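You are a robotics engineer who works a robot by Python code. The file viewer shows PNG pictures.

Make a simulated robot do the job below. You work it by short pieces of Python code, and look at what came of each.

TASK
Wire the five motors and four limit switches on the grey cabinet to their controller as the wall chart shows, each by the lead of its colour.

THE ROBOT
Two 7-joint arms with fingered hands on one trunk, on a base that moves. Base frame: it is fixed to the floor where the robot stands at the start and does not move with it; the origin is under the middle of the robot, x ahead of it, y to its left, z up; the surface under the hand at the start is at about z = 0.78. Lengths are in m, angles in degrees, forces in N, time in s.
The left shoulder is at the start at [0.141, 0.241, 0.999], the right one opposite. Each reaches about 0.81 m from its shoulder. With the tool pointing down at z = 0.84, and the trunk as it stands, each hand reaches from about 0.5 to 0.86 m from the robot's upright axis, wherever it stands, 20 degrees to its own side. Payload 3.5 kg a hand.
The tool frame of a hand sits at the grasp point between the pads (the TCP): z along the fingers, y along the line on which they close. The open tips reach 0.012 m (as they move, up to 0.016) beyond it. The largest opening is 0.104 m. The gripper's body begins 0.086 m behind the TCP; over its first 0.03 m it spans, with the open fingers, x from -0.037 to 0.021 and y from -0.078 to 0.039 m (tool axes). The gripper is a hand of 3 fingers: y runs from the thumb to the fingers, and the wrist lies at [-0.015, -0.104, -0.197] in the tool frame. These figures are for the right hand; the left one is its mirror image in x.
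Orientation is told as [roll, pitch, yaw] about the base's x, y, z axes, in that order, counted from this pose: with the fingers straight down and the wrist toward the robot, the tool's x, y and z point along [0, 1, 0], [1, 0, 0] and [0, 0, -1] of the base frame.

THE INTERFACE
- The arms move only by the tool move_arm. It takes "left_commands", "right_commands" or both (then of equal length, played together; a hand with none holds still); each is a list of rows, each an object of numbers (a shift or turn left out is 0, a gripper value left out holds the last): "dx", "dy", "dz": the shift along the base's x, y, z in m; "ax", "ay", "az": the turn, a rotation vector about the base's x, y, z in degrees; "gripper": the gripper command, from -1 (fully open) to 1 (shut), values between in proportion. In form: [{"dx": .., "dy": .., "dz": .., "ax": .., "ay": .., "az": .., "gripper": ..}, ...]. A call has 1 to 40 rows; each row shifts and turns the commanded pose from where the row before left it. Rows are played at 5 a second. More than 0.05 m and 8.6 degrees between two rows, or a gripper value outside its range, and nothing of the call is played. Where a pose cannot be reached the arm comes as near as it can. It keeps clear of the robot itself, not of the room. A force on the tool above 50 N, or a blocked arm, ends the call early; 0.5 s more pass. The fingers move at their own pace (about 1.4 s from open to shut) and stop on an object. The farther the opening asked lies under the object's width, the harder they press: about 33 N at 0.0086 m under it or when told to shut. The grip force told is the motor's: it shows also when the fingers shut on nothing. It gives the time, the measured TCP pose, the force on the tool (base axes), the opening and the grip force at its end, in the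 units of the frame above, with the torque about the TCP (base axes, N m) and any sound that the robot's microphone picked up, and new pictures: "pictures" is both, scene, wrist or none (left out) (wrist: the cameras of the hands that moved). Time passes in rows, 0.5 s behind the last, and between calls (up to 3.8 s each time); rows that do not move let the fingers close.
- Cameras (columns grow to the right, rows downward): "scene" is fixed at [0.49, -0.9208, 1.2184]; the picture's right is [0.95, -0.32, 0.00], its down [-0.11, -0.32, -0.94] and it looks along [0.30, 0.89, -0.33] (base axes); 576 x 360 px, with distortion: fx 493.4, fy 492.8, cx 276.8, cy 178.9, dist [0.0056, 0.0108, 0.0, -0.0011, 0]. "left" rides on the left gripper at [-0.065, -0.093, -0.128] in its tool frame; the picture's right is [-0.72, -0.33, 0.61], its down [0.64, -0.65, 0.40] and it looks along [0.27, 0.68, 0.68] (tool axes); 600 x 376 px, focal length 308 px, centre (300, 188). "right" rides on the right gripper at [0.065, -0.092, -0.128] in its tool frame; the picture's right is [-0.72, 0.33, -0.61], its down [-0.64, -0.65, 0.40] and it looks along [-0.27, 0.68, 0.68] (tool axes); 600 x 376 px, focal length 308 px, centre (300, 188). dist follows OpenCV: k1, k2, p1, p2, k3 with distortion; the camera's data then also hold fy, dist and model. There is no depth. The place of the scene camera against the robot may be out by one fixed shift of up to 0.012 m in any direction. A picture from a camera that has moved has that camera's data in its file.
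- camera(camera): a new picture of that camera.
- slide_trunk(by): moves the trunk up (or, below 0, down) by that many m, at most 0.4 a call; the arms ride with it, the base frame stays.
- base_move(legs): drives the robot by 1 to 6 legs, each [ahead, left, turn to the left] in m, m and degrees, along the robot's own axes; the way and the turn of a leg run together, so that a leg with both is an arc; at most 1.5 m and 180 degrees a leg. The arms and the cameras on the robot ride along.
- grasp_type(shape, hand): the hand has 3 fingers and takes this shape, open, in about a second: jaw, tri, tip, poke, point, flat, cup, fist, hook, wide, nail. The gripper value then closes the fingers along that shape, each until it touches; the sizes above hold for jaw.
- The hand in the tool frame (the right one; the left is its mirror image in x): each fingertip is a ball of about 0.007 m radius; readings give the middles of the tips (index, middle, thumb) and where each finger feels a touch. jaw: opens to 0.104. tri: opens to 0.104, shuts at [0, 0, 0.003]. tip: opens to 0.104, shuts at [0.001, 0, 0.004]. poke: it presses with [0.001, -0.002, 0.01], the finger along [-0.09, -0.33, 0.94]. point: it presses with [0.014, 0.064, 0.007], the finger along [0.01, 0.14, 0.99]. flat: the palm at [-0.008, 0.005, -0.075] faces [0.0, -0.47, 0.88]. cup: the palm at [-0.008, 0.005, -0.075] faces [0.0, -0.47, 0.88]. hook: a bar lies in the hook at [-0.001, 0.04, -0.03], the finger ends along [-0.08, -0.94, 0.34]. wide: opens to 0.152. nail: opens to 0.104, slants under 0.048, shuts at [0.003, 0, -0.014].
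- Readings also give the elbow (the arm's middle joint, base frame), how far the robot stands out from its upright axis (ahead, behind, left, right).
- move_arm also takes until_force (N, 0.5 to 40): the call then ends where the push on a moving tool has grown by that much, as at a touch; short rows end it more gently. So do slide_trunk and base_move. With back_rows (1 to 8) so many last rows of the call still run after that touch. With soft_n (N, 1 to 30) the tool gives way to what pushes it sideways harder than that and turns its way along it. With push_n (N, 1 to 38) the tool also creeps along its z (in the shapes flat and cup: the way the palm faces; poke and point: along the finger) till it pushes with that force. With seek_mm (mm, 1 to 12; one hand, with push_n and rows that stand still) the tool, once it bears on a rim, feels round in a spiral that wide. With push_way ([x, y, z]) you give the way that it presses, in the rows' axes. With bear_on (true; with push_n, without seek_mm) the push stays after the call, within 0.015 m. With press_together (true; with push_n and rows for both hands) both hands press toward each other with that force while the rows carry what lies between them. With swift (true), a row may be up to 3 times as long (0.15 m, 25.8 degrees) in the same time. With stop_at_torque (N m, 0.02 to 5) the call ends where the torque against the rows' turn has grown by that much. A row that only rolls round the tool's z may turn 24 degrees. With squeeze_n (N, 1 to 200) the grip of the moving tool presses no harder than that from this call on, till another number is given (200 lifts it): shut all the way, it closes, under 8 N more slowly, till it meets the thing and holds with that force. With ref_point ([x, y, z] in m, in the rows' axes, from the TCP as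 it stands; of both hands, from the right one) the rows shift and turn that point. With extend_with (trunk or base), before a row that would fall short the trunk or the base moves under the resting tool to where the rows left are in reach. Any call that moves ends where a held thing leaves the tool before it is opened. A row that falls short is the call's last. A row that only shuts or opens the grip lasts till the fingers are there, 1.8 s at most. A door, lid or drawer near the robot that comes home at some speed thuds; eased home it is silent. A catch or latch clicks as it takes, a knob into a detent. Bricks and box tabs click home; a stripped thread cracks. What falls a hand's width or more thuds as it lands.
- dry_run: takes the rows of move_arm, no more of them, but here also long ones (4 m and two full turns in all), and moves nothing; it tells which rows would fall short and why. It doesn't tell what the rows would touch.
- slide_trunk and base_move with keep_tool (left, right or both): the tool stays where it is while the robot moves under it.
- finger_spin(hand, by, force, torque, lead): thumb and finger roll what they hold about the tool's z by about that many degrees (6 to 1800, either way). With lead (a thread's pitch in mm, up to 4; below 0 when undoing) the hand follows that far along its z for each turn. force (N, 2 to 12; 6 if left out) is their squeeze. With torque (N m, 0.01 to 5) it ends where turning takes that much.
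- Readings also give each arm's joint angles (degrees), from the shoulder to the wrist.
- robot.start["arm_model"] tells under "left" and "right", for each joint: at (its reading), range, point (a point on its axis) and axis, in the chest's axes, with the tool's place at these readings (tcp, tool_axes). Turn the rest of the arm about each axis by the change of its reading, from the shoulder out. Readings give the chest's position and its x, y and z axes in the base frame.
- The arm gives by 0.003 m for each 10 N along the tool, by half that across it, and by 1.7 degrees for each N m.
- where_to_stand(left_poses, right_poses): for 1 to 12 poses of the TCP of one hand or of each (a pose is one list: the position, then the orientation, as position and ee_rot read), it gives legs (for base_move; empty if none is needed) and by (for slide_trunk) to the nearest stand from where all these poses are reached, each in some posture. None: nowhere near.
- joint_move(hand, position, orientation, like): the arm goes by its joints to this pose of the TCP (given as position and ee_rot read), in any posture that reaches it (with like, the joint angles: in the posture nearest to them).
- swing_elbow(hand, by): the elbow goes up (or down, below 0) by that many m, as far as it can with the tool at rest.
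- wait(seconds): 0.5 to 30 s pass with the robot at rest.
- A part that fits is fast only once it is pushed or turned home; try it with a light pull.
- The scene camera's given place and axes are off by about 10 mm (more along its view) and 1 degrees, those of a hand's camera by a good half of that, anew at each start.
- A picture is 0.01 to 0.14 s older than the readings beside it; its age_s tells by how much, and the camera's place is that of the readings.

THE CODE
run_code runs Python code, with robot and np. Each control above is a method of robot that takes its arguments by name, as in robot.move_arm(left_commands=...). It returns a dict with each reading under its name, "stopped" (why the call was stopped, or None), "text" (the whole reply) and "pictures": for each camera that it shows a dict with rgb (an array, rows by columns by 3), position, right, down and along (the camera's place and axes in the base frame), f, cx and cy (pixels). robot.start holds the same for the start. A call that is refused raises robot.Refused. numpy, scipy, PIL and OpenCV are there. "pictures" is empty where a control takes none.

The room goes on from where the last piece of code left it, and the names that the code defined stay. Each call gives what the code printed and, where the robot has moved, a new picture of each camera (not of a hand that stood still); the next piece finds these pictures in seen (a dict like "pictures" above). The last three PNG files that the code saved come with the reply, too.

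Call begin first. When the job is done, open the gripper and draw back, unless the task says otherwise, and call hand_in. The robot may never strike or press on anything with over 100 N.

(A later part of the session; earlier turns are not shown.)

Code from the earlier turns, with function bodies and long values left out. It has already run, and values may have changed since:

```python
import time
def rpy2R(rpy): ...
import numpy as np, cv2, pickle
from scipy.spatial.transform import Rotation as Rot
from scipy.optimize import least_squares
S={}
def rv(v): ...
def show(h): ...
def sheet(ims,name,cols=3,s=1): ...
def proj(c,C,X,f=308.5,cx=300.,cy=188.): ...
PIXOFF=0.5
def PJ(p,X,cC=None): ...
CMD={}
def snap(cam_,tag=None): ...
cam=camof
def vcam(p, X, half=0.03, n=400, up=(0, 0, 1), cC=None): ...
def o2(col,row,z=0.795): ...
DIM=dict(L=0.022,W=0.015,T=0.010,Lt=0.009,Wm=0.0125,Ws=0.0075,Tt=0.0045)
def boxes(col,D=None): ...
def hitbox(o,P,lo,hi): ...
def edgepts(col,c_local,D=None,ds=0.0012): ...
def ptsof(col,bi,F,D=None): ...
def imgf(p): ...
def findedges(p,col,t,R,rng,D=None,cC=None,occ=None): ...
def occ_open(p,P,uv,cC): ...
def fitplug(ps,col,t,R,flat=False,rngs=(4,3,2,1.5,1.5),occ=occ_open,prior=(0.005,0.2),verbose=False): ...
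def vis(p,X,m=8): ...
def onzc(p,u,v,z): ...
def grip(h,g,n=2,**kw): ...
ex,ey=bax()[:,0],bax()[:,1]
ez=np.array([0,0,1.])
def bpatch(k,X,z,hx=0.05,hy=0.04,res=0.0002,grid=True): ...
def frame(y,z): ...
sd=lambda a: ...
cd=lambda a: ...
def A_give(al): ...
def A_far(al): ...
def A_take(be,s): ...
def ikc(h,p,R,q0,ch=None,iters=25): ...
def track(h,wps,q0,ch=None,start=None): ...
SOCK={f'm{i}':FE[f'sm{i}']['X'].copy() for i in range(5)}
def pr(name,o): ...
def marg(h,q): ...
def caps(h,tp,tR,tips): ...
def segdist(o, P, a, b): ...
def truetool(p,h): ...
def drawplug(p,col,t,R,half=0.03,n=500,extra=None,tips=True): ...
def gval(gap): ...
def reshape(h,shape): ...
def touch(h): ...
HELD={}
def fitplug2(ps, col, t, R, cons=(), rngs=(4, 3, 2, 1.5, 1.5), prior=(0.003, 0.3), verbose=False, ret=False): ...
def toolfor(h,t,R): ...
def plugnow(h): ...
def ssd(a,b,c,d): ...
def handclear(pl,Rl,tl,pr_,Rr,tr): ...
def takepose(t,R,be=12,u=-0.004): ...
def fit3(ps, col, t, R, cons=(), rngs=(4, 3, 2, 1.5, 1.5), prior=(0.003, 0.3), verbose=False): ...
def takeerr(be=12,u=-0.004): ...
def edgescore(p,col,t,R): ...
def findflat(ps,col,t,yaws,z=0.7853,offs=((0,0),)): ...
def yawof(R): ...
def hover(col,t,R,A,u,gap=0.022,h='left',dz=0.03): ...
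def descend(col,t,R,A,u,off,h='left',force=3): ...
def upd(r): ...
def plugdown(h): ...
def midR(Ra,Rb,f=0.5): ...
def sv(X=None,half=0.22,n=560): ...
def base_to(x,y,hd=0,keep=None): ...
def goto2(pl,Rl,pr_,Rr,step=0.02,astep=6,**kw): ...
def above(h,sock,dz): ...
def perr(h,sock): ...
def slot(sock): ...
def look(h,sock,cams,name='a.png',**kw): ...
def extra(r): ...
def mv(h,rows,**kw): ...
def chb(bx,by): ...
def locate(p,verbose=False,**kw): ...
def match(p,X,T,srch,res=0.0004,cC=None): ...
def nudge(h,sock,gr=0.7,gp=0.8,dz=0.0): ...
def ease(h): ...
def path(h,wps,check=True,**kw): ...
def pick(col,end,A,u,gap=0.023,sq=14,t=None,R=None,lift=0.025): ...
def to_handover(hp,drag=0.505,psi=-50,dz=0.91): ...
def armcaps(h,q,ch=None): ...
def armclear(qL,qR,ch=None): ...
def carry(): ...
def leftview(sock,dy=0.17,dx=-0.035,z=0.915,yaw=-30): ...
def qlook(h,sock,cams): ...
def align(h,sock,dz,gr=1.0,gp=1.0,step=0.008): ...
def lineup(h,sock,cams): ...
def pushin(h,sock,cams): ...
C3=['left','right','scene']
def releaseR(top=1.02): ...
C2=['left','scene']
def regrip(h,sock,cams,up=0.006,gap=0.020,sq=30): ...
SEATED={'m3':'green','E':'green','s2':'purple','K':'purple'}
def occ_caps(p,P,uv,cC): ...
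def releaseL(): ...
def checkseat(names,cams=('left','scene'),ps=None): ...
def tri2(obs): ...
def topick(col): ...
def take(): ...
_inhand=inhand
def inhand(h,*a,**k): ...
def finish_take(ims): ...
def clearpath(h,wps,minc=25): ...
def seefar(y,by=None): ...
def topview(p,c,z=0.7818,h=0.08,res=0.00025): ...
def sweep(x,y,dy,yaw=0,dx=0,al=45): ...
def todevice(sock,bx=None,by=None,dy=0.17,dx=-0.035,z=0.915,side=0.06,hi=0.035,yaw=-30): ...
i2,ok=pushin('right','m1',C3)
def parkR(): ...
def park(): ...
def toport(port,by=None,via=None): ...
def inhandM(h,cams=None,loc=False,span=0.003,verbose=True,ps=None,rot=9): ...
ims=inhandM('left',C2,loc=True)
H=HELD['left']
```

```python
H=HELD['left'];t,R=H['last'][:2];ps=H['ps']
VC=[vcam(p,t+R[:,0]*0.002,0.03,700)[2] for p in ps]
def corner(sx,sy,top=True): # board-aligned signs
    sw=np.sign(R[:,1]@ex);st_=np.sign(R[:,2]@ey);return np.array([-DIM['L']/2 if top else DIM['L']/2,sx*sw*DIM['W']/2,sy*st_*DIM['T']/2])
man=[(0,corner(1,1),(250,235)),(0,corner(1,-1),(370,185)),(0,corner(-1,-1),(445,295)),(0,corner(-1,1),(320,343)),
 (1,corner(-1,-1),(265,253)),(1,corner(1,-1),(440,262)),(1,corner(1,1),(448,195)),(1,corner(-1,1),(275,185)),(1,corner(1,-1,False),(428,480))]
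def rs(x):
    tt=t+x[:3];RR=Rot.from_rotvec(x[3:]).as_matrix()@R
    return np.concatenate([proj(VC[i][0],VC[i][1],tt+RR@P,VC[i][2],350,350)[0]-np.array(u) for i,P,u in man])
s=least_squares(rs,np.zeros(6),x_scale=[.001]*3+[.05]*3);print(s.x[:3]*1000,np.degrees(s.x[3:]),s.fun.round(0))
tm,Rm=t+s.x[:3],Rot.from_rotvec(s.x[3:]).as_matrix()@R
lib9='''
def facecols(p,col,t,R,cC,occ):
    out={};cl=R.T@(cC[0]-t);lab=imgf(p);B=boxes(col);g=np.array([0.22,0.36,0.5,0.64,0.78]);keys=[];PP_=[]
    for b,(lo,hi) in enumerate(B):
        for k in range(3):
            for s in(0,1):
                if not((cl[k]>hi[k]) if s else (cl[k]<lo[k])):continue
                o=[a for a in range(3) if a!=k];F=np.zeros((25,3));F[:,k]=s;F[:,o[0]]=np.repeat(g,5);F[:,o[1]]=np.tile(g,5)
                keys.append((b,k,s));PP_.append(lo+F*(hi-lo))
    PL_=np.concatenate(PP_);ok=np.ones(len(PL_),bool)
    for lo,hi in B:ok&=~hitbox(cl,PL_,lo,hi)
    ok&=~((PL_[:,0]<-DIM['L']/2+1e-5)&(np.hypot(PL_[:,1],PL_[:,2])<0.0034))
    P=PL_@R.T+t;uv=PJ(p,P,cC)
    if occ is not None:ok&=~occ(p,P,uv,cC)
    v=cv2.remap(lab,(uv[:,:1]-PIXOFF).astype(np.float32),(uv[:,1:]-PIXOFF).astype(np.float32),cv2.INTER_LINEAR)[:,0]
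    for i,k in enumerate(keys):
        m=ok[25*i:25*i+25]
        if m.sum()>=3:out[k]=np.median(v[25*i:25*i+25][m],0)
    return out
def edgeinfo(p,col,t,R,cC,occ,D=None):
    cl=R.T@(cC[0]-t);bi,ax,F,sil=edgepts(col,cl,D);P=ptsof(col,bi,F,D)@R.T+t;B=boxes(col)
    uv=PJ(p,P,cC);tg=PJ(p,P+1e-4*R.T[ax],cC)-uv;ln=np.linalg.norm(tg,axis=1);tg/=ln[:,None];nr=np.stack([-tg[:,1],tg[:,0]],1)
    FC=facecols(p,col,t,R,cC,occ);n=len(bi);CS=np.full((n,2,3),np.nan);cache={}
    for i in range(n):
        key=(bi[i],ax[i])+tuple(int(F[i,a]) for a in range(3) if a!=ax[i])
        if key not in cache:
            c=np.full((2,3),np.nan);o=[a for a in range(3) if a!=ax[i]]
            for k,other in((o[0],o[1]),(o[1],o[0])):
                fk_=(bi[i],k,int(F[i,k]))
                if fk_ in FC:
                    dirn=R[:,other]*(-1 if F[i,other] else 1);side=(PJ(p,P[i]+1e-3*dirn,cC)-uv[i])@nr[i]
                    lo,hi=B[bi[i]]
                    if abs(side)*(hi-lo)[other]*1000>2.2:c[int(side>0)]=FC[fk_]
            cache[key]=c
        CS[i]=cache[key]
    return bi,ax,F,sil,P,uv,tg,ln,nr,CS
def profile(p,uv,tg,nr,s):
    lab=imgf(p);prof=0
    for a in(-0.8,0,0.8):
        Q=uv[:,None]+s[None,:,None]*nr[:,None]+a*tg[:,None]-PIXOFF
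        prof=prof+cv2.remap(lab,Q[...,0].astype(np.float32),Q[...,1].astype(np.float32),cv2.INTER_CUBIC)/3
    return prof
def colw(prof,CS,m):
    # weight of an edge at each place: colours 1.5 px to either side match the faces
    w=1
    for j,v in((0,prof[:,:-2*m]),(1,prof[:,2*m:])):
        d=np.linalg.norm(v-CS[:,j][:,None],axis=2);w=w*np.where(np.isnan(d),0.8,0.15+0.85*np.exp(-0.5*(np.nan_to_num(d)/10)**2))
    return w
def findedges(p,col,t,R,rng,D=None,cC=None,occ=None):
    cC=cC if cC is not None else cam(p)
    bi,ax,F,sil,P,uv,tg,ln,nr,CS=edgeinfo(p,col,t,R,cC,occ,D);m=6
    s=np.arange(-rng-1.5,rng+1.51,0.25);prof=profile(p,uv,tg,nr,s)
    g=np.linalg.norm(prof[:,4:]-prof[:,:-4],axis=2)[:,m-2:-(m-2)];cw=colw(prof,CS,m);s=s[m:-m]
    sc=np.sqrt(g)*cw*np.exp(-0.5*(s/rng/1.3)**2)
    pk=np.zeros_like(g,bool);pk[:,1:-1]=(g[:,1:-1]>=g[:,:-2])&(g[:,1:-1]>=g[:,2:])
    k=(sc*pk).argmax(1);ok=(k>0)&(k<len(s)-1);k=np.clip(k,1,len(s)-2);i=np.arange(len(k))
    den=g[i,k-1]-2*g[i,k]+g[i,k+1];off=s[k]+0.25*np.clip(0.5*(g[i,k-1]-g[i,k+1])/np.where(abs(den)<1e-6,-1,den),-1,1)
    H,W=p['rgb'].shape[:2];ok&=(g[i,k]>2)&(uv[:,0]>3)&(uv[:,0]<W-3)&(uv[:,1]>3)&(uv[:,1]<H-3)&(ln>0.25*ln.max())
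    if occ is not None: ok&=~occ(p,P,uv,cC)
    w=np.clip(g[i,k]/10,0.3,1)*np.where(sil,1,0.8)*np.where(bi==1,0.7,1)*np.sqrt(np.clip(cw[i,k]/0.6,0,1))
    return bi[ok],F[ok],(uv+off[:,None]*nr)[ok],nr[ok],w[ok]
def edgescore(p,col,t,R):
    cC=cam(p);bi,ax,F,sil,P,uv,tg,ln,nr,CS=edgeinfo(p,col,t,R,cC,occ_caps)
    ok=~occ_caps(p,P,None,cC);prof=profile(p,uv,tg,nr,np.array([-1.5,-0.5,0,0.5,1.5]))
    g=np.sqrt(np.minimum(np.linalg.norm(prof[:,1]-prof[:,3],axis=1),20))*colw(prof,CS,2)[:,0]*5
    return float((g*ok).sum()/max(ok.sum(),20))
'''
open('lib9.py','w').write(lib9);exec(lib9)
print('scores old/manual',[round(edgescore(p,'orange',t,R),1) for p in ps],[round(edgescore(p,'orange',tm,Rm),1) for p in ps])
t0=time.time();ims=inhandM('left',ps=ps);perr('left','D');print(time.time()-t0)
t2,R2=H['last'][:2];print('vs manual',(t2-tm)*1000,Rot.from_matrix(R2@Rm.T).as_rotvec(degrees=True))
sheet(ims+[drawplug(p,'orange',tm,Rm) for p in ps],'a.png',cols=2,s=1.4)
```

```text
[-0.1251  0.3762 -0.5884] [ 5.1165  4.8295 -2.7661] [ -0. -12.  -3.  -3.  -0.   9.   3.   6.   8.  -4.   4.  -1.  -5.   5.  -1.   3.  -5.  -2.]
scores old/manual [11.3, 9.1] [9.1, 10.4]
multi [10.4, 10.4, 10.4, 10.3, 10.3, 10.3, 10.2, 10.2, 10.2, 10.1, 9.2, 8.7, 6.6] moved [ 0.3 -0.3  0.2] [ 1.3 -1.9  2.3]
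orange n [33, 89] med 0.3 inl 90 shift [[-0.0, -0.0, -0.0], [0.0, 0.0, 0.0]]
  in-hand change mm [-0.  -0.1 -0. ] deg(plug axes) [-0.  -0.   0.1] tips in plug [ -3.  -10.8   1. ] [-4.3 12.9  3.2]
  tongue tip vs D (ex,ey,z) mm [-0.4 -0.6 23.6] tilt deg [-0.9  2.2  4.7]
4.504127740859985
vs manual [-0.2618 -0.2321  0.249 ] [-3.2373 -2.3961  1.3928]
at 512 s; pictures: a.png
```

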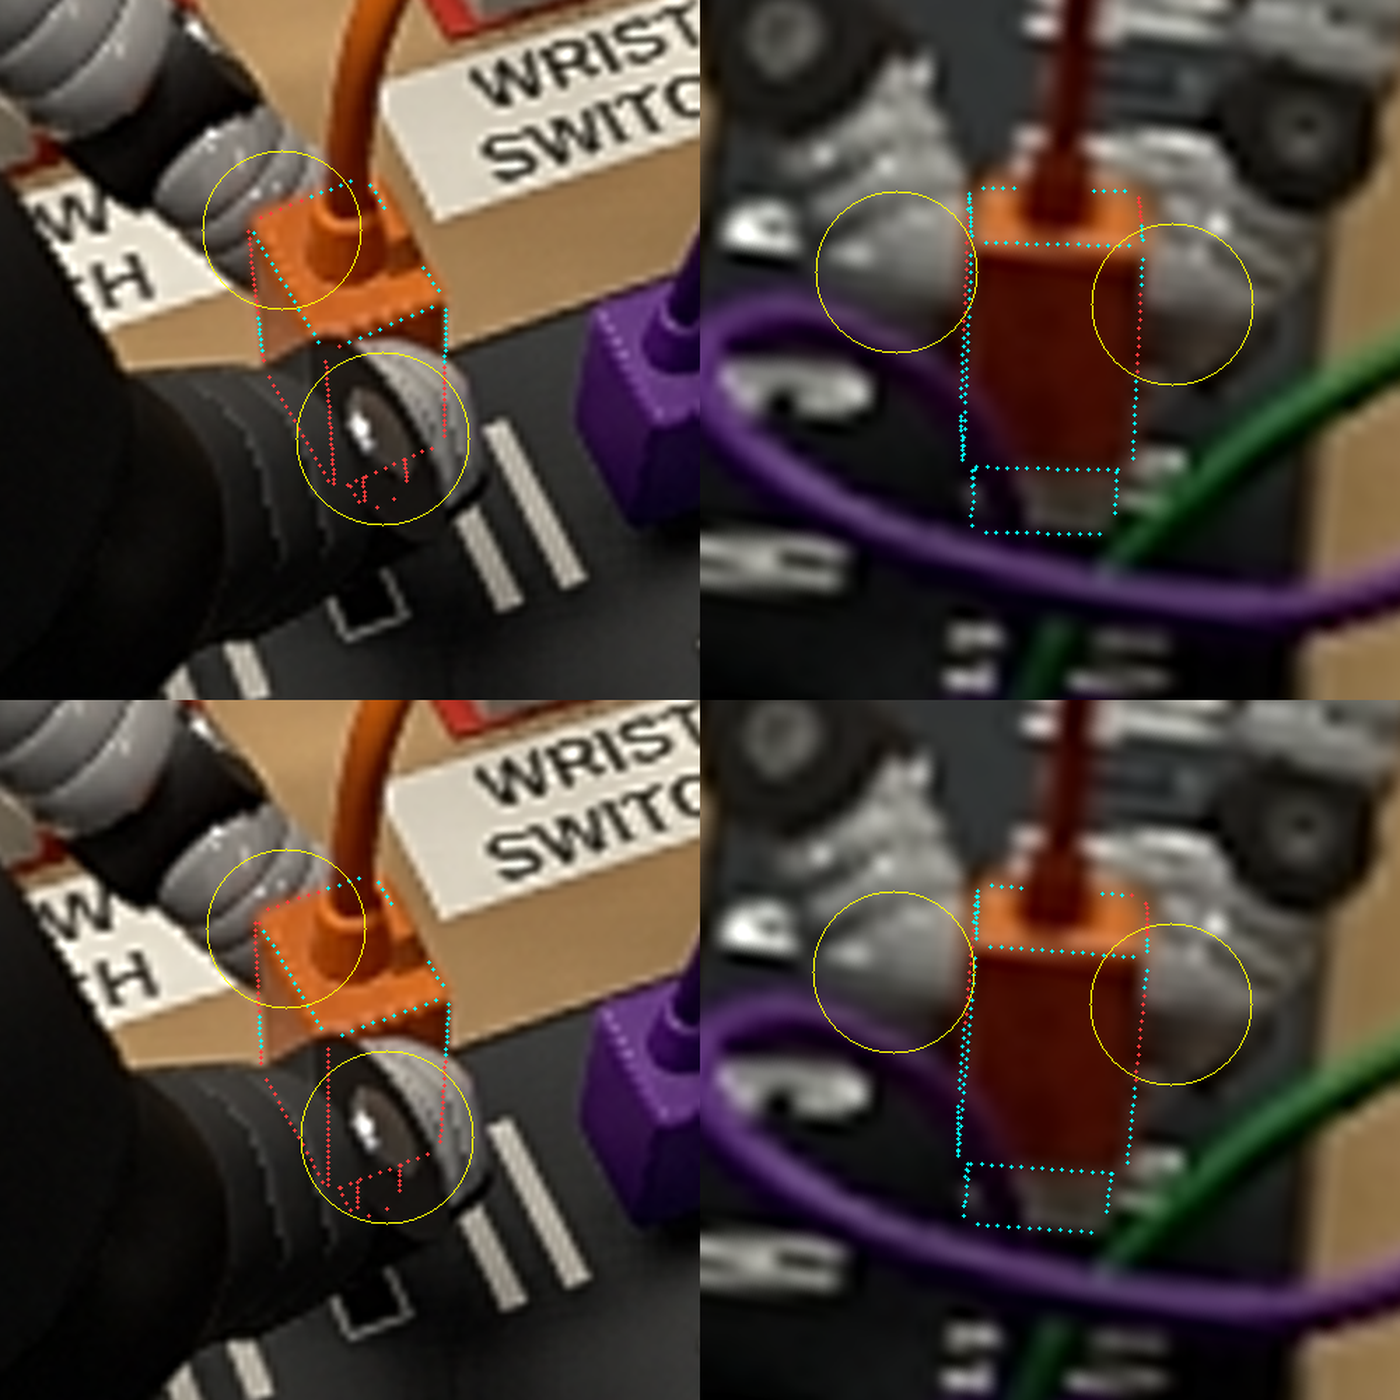

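```python
ims=lineup('left','D',C2);i2,ok=pushin('left','D',C2);sheet(ims+i2,'a.png',cols=4)
```

```text
loc ['left'] shift 0.0  tongue tip vs D (ex,ey,z) mm [ 4.2 -2.7  8.8] tilt deg [-3.3 -4.   3.8]
   loc ['left'] shift 0.0  tongue tip vs D (ex,ey,z) mm [-3.2  2.3  4.3] tilt deg [ 3.7  5.  -2.2]
   loc ['left'] shift 0.0  tongue tip vs D (ex,ey,z) mm [ 0.2 -0.1  2.1] tilt deg [ 5.7 -2.9 -7.3]
   loc ['left'] shift 0.0  tongue tip vs D (ex,ey,z) mm [-0.3  0.1  2.4] tilt deg [ 1.3 -0.7 -2. ]
left p [0.5148, -0.2946, 0.859] rpy [-41.6, -0.4, -3.2] F [-0.7, 0.2, 2.5] T [0.02, 0.02, 0.0] gap 0.0099 gf 30.0 q [104.4, 20.7, -85.3, 120.2, 40.8, -65.7, 118.8] stop stopped in row 9 (left hand): the force on the tool changed by as much as was asked; the commanded pose now lies on the row's line, as far along as the tool got
   loc ['left'] shift 0.0  tongue tip vs D (ex,ey,z) mm [-0.3  0.4 -1.3] tilt deg [-0.4  2.4  5.9]
  extra {'heard': 'snap'}
left p [0.5128, -0.2952, 0.8506] rpy [-41.7, -2.0, -6.7] F [-0.5, 2.7, 11.4] T [-0.04, -0.03, 0.02] gap 0.0092 gf 29.6 q [102.9, 21.8, -85.9, 119.7, 39.4, -61.6, 114.9] stop None
   loc ['left'] shift 0.0  tongue tip vs D (ex,ey,z) mm [-0.6 -0.5 -8. ] tilt deg [-1.   1.6  3.1]
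SNAP
at 524 s; pictures: scene, left, a.png
```

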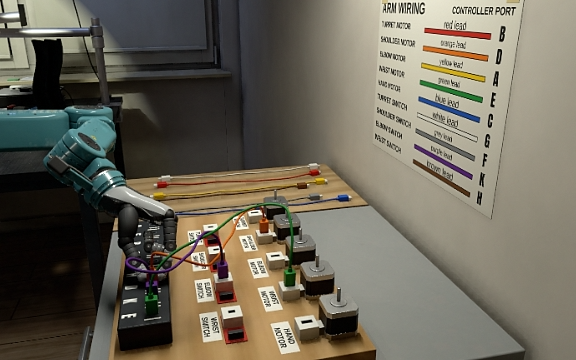

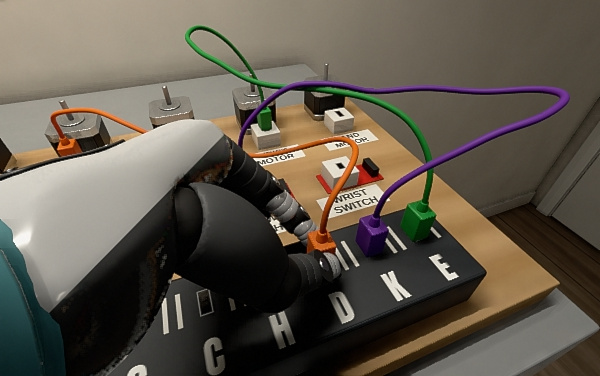

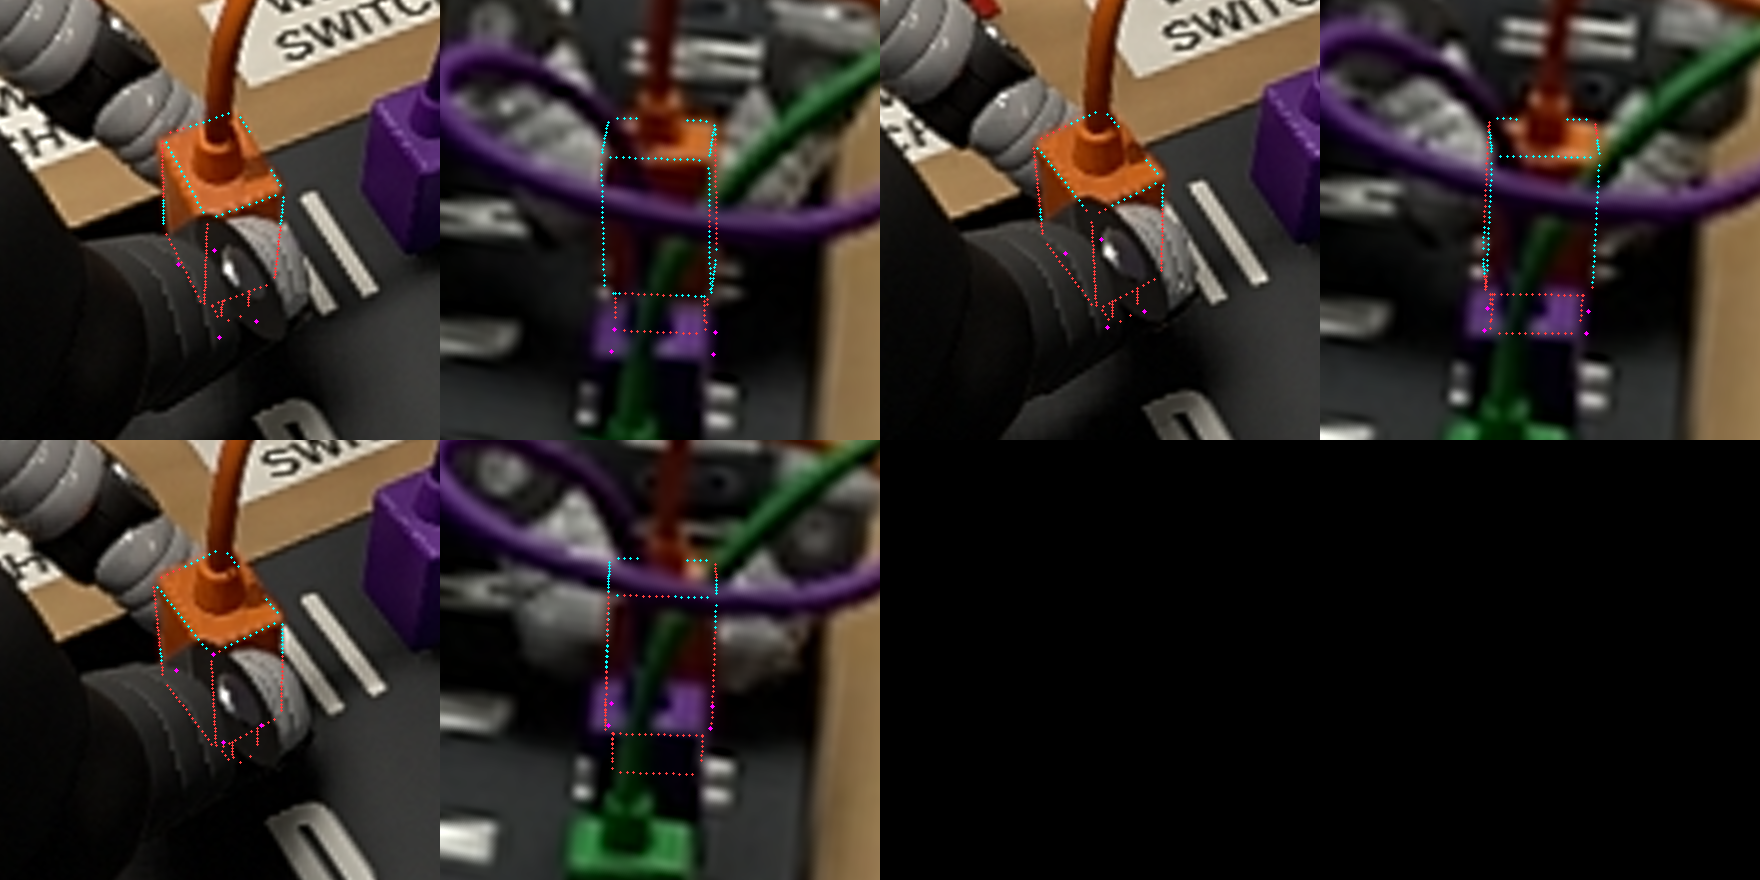

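```python
SEATED['D']='orange';releaseL();ims=checkseat(['D','K','E','m1','s2','m3']);sheet(ims,'c.png',cols=5)
sheet([sv(np.array([0.6,-0.25,0.9]),0.2,900)],'b.png',cols=1)
def toleads(by):
    p_,R_=CMD['left'];path('left',[(p_+ey*0.10+ez*0.05,R_)])
    base_to(-0.01,by);show('left');show('right')
toleads(0.12);ims=topick('brown');sheet(ims,'a.png')
```

```text
left p [0.514, -0.2948, 0.8525] rpy [-41.5, -1.6, -6.7] F [0.1, -1.8, 1.1] T [-0.01, -0.03, 0.05] gap 0.0091 gf 30.4 q [103.2, 21.8, -85.7, 119.8, 40.2, -61.9, 114.7] stop None
left p [0.5091, -0.2262, 0.8918] rpy [-41.5, -1.6, -6.7] F [0.3, 0.3, 0.2] T [0.02, 0.02, 0.01] gap 0.0247 gf 0.1 q [107.9, 35.6, -81.3, 128.6, 51.2, -60.4, 109.2] stop None
D orange offset mm [ 0.3 -0.  -0.7] tilt [-2.  -0.3 -3.6] inl 121
K purple offset mm [ 0.2  0.1 -0.3] tilt [-0.7 -0.4 -0.5] inl 126
E green offset mm [-0.1  0.3 -0.1] tilt [ 0.1  0.2 -2.2] inl 150
m1 orange offset mm [-0.  -0.3  0.3] tilt [ 6.1 -0.3 -3.7] inl 94
s2 purple offset mm [-0.3  0.3 -0.1] tilt [-1.  -2.2  0.5] inl 167
m3 green offset mm [ 0.8  0.2 -0.3] tilt [-0.9  0.9  1.4] inl 186
base [-0.0108, 0.1199, -0.3] None
left p [0.5038, 0.1756, 0.9401] rpy [-41.4, -1.8, -7.0] F [0.6, -0.1, -0.5] T [-0.01, 0.01, 0.01] gap 0.0247 gf 0.1 q [115.0, 55.3, -77.7, 130.5, 73.2, -53.7, 91.1] stop None
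right p [0.3822, -0.3632, 1.0502] rpy [0.3, -19.9, -0.4] F [-0.5, -0.2, 0.7] T [-0.02, 0.0, 0.01] gap 0.0235 gf 0.0 q [151.5, 107.1, -70.4, 120.5, 96.3, -91.9, 14.7] stop None
brown n [112] med 0.27
flat-prev [ 1.  -2.5  0. ] yaw 175.3 free-flat [-0.1  0.   0. ] true-cmd [1.6 0.4 1.2]
left p [0.4973, 0.1633, 0.7923] rpy [38.3, -0.1, -94.2] F [0.7, -0.1, 1.9] T [0.01, -0.02, -0.06] gap 0.0213 gf 0.1 q [104.8, 45.6, -94.0, 133.9, 45.7, -47.1, -3.2] stop None
[None, None, [-0.0029, -0.0226, 0.013]]
tips z [np.float64(0.7884), np.float64(0.7895)]
left p [0.4972, 0.1631, 0.7923] rpy [38.3, -0.2, -94.3] F [0.9, -0.3, 0.4] T [-0.02, -0.04, 0.0] gap 0.0101 gf 6.2 q [104.8, 45.7, -94.0, 133.9, 45.7, -47.0, -3.2] stop None
left p [0.4953, 0.1622, 0.8169] rpy [38.4, -0.2, -94.3] F [0.0, 0.2, -0.5] T [0.03, 0.0, -0.01] gap 0.01 gf 6.0 q [108.4, 45.7, -92.1, 134.5, 51.2, -48.4, -4.0] stop None
[[0.0003, 0.0066, 0.0032], None, [0.0005, -0.0075, 0.0027]]
brown n [67] med 0.14 inl 62 shift [[0.0, -0.0, -0.0]]
  in-hand change mm [-1.3  0.1 -2.2] deg(plug axes) [ 0.1 -2.9 -2.9] tips in plug [ 1.3 12.1  1.6] [  2.7 -13.7   2.8]
at 547 s; pictures: scene, right, left, c.png, b.png, a.png
```

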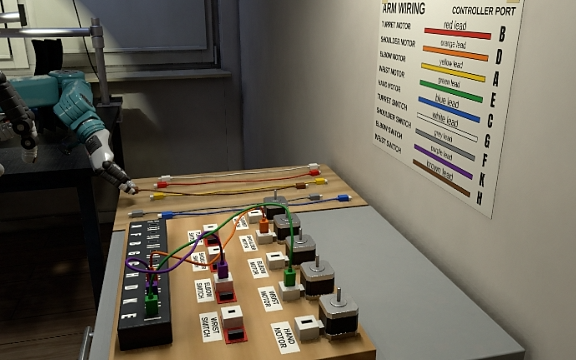

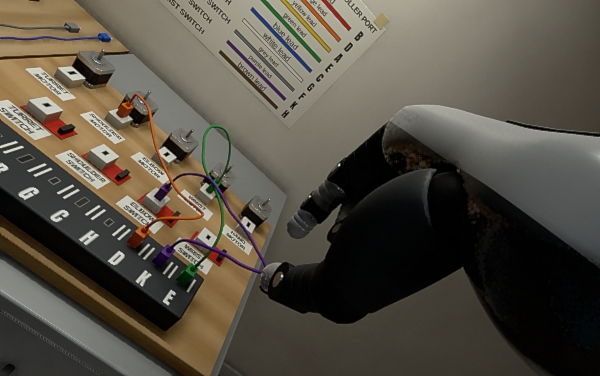

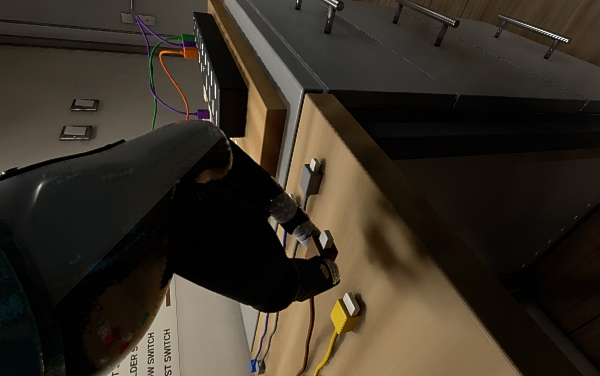

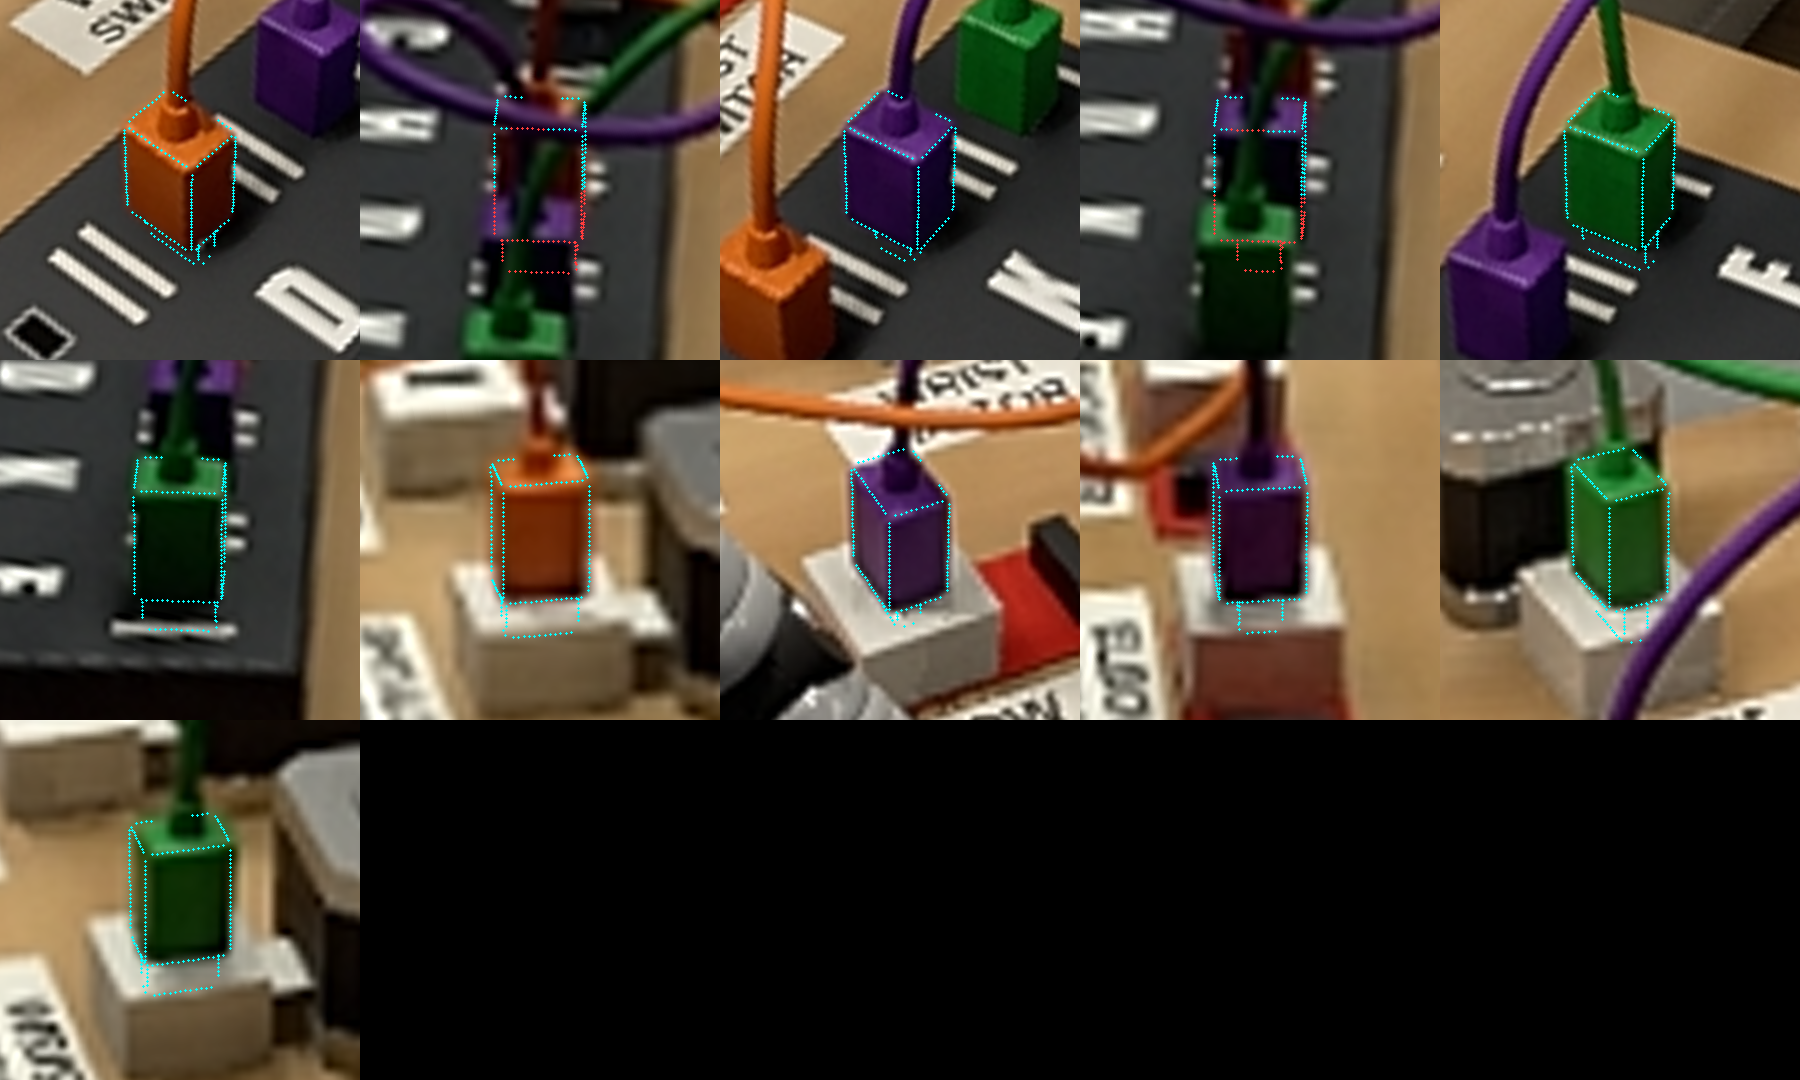

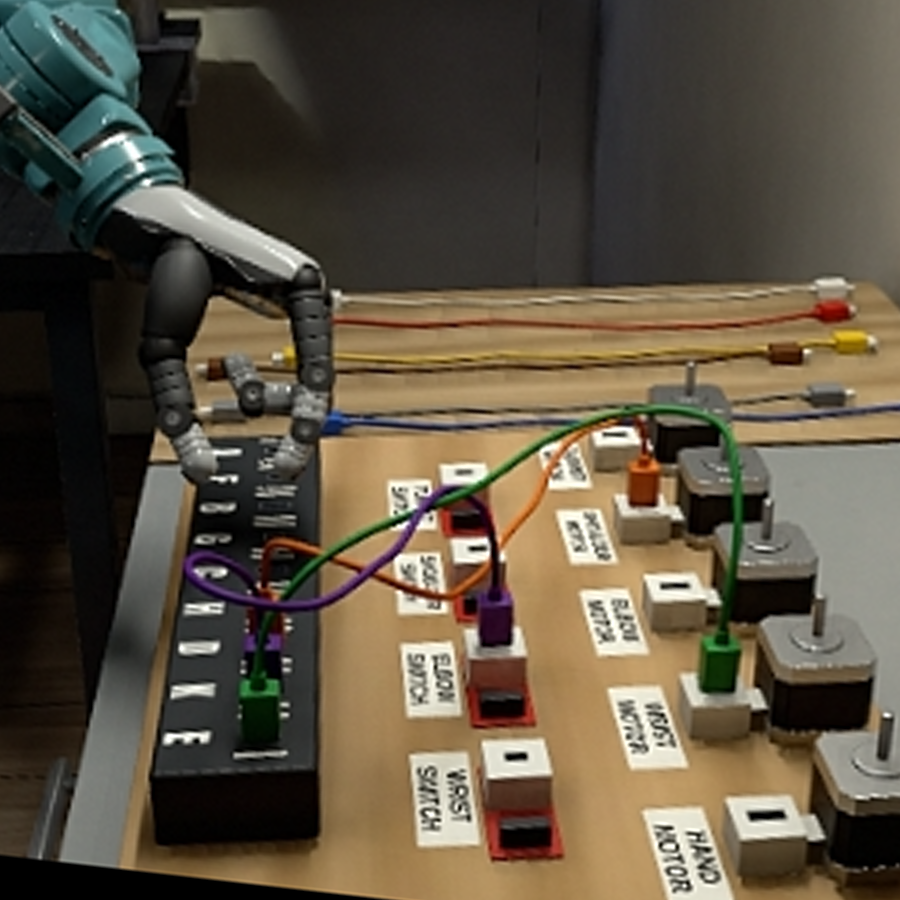

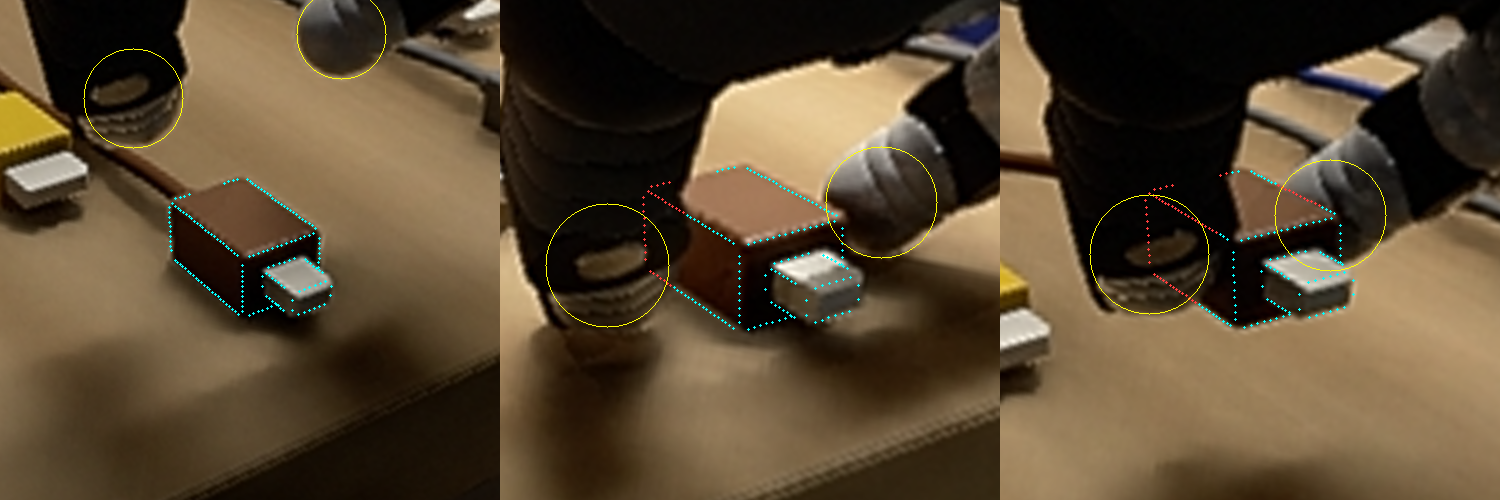

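```python
import inspect
sheet([sv(np.array([0.62,-0.1,0.88]),0.4,900)],'a.png',cols=1)
```

```text
at 547 s; pictures: a.png
```

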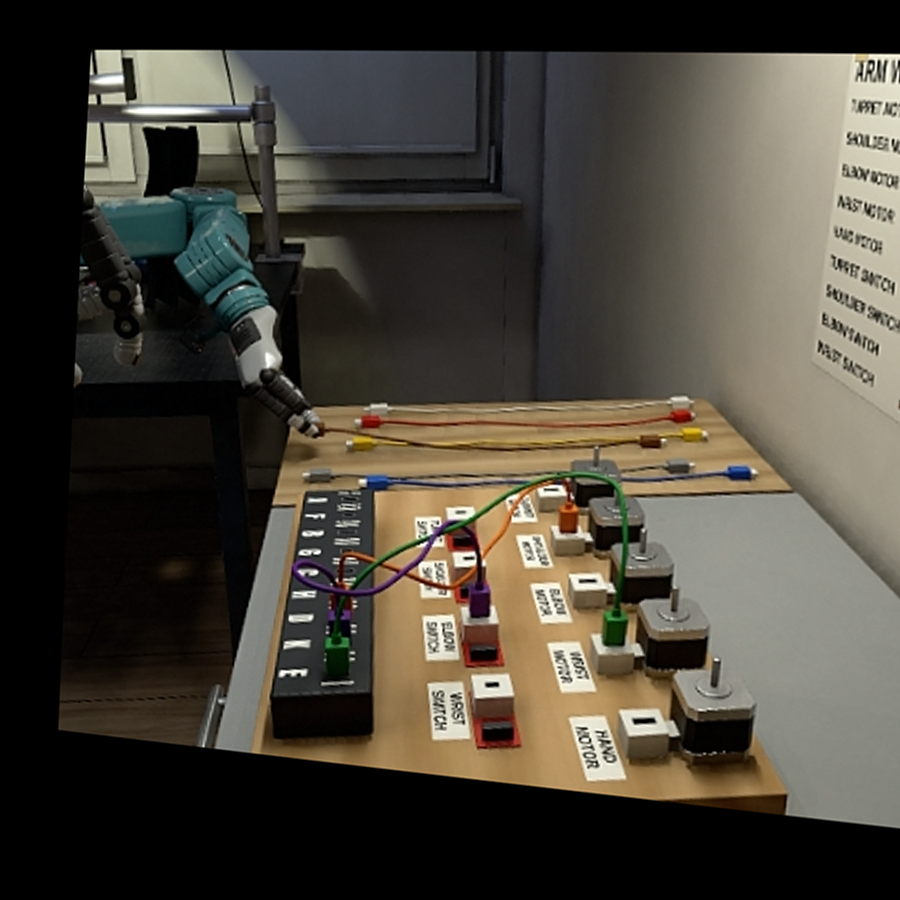

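```python
ims=to_handover([0.525,0.135,0.93],drag=0.495,dz=0.92)
sheet(ims+[sv(np.array([0.7,0.1,0.85]),0.3,600)],'a.png',cols=3)
```

```text
left p [0.521, 0.1363, 0.9342] rpy [41.4, -0.3, -136.8] F [-0.3, 0.0, 0.3] T [0.01, 0.01, -0.02] gap 0.0101 gf 6.7 q [110.1, 38.7, -72.2, 103.6, 121.8, -61.0, -88.5] stop None
right p [0.5245, 0.0695, 0.9283] rpy [-132.8, 89.7, 165.2] F [0.6, 0.0, -0.1] T [0.0, -0.02, 0.01] gap 0.0254 gf 0.0 q [108.5, 36.9, -81.1, 81.2, 138.7, -82.3, 106.1] stop None
elbow [0.3858, -0.2829, 0.996]
brown n [67, 67] med 0.3 inl 100 shift [[0.5, -0.2, -0.0], [-0.6, 0.2, 0.1]]
  in-hand change mm [-0.2 -0.1 -0.1] deg(plug axes) [ 0.5 -1.1  3.2] tips in plug [ 2.5 11.7  1. ] [  1.7 -13.5   3. ]
at 559 s; pictures: scene, right, left, b.png, a.png
```

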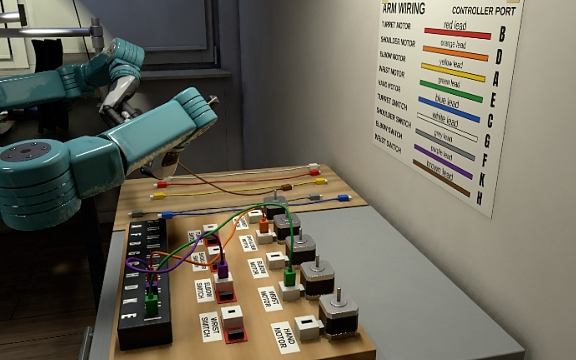

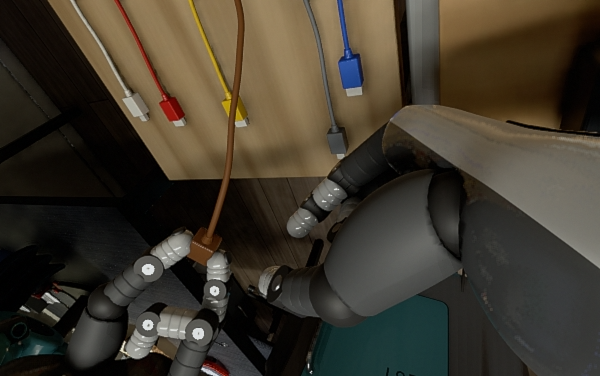

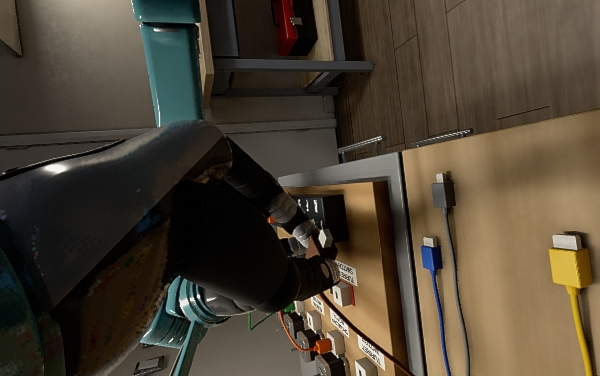

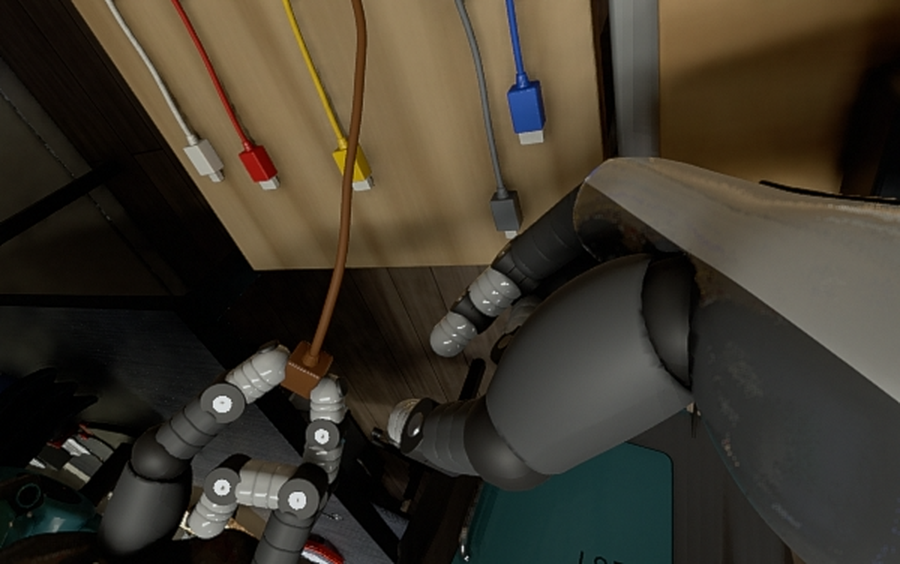

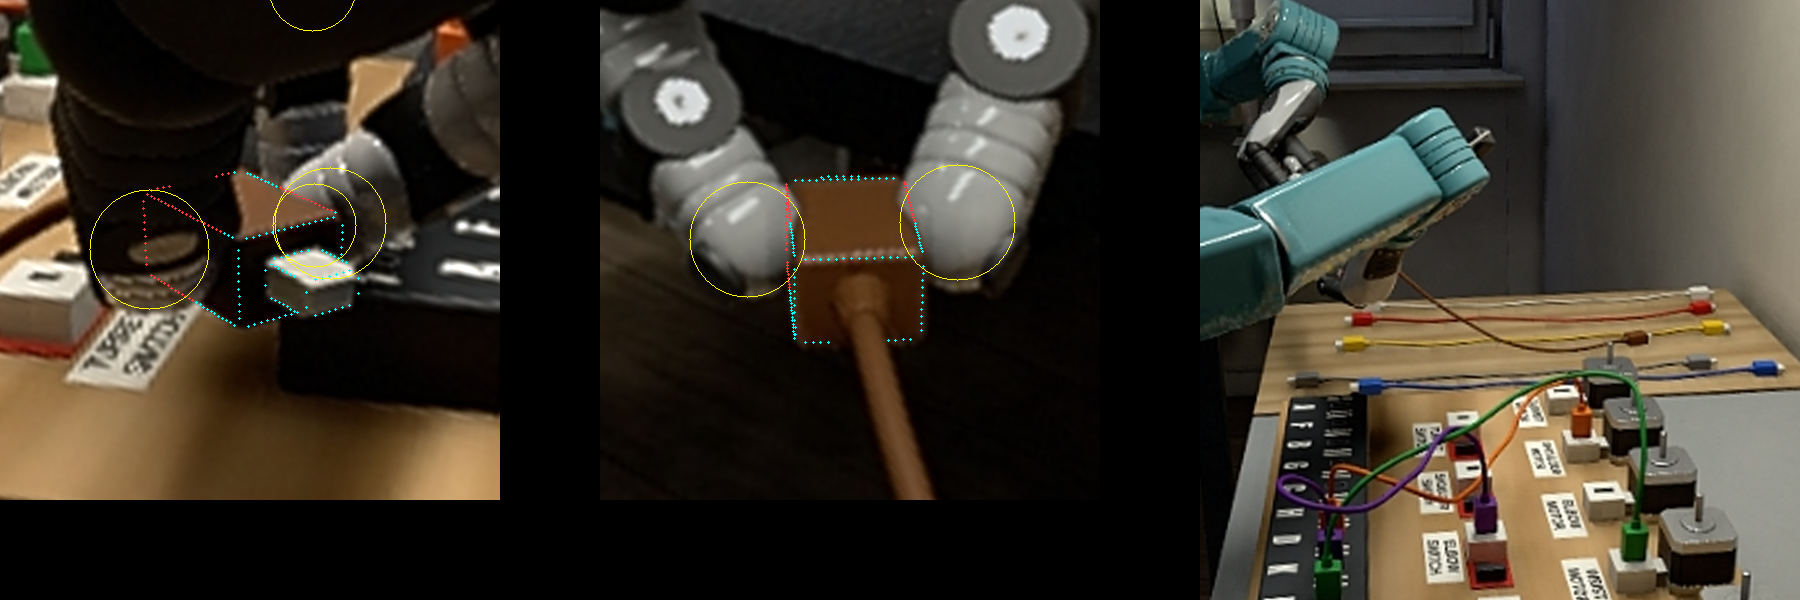

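```python
ims=take()
sheet(ims,'a.png',cols=2)
```

```text
right tips in plug [-43.7  42.4 -18.4] [-43.9  42.4  20.6]
brown n [64, 69] med 0.27 inl 104 shift [[0.5, 0.0, -0.4], [-0.7, -0.1, 0.3]]
  in-hand change mm [-0.4 -0.7 -1. ] deg(plug axes) [-2.1  0.9  0.6] tips in plug [ 1.6 12.3  0.9] [  0.6 -13.    2. ]
  right tips in plug [-22.6  13.1 -17.2] [-23.9  11.3  21.7]
brown n [64, 57] med 0.24 inl 99 shift [[0.2, -0.2, -0.3], [-0.2, 0.2, 0.3]]
  in-hand change mm [0.4 0.  0.8] deg(plug axes) [ 1.6 -0.3  0.6] tips in plug [ 2.6 12.2  1. ] [  1.3 -13.    2.7]
  right tips in plug [ -3.7   0.3 -17.7] [-4.5  0.5 21.3]
err [ 0.4335 -0.0383 -1.5064]
brown n [63, 52] med 0.24 inl 90 shift [[0.2, -0.1, -0.3], [-0.2, 0.1, 0.4]]
  in-hand change mm [ 0.2 -0.2  0.4] deg(plug axes) [1.2 0.3 2.9] tips in plug [ 3.7 12.3  0.9] [  1.1 -12.8   3.2]
  right tips in plug [ -3.6   0.8 -19. ] [-4.5  1.9 19.9]
right p [0.5276, 0.128, 0.9284] rpy [137.1, 89.1, 78.5] F [0.1, 0.2, 0.3] T [-0.02, 0.01, -0.01] gap 0.0101 gf 15.0 q [108.0, 26.8, -80.4, 74.9, 137.3, -81.6, 105.7] stop None
[[0.0009, 0.005, 0.0033], None, [-0.0001, -0.0073, 0.0019]]
right p [0.5277, 0.1279, 0.9284] rpy [136.9, 89.1, 78.4] F [0.2, 0.6, -0.1] T [-0.03, 0.01, 0.05] gap 0.0101 gf 14.7 q [108.6, 26.9, -81.5, 74.8, 138.1, -81.2, 105.2] stop None
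multi [9.2, 9.1, 9.1, 9.1, 9.1, 9.1, 9.1, 9.1, 9.0, 8.0, 7.5, 7.4, 4.7] moved [ 1.  -0.9 -1.6] [-3.8 -0.3 -3.5]
brown n [81, 60] med 0.21 inl 130 shift [[0.6, 0.1, 0.0], [-0.4, -0.1, -0.0]]
  in-hand change mm [0.  0.1 0.1] deg(plug axes) [-1.   0.   0.4] tips in plug [-2.4  1.1 -9.8] [-3.4  0.5 10.6]
at 570 s; pictures: scene, right, left, a.png
```

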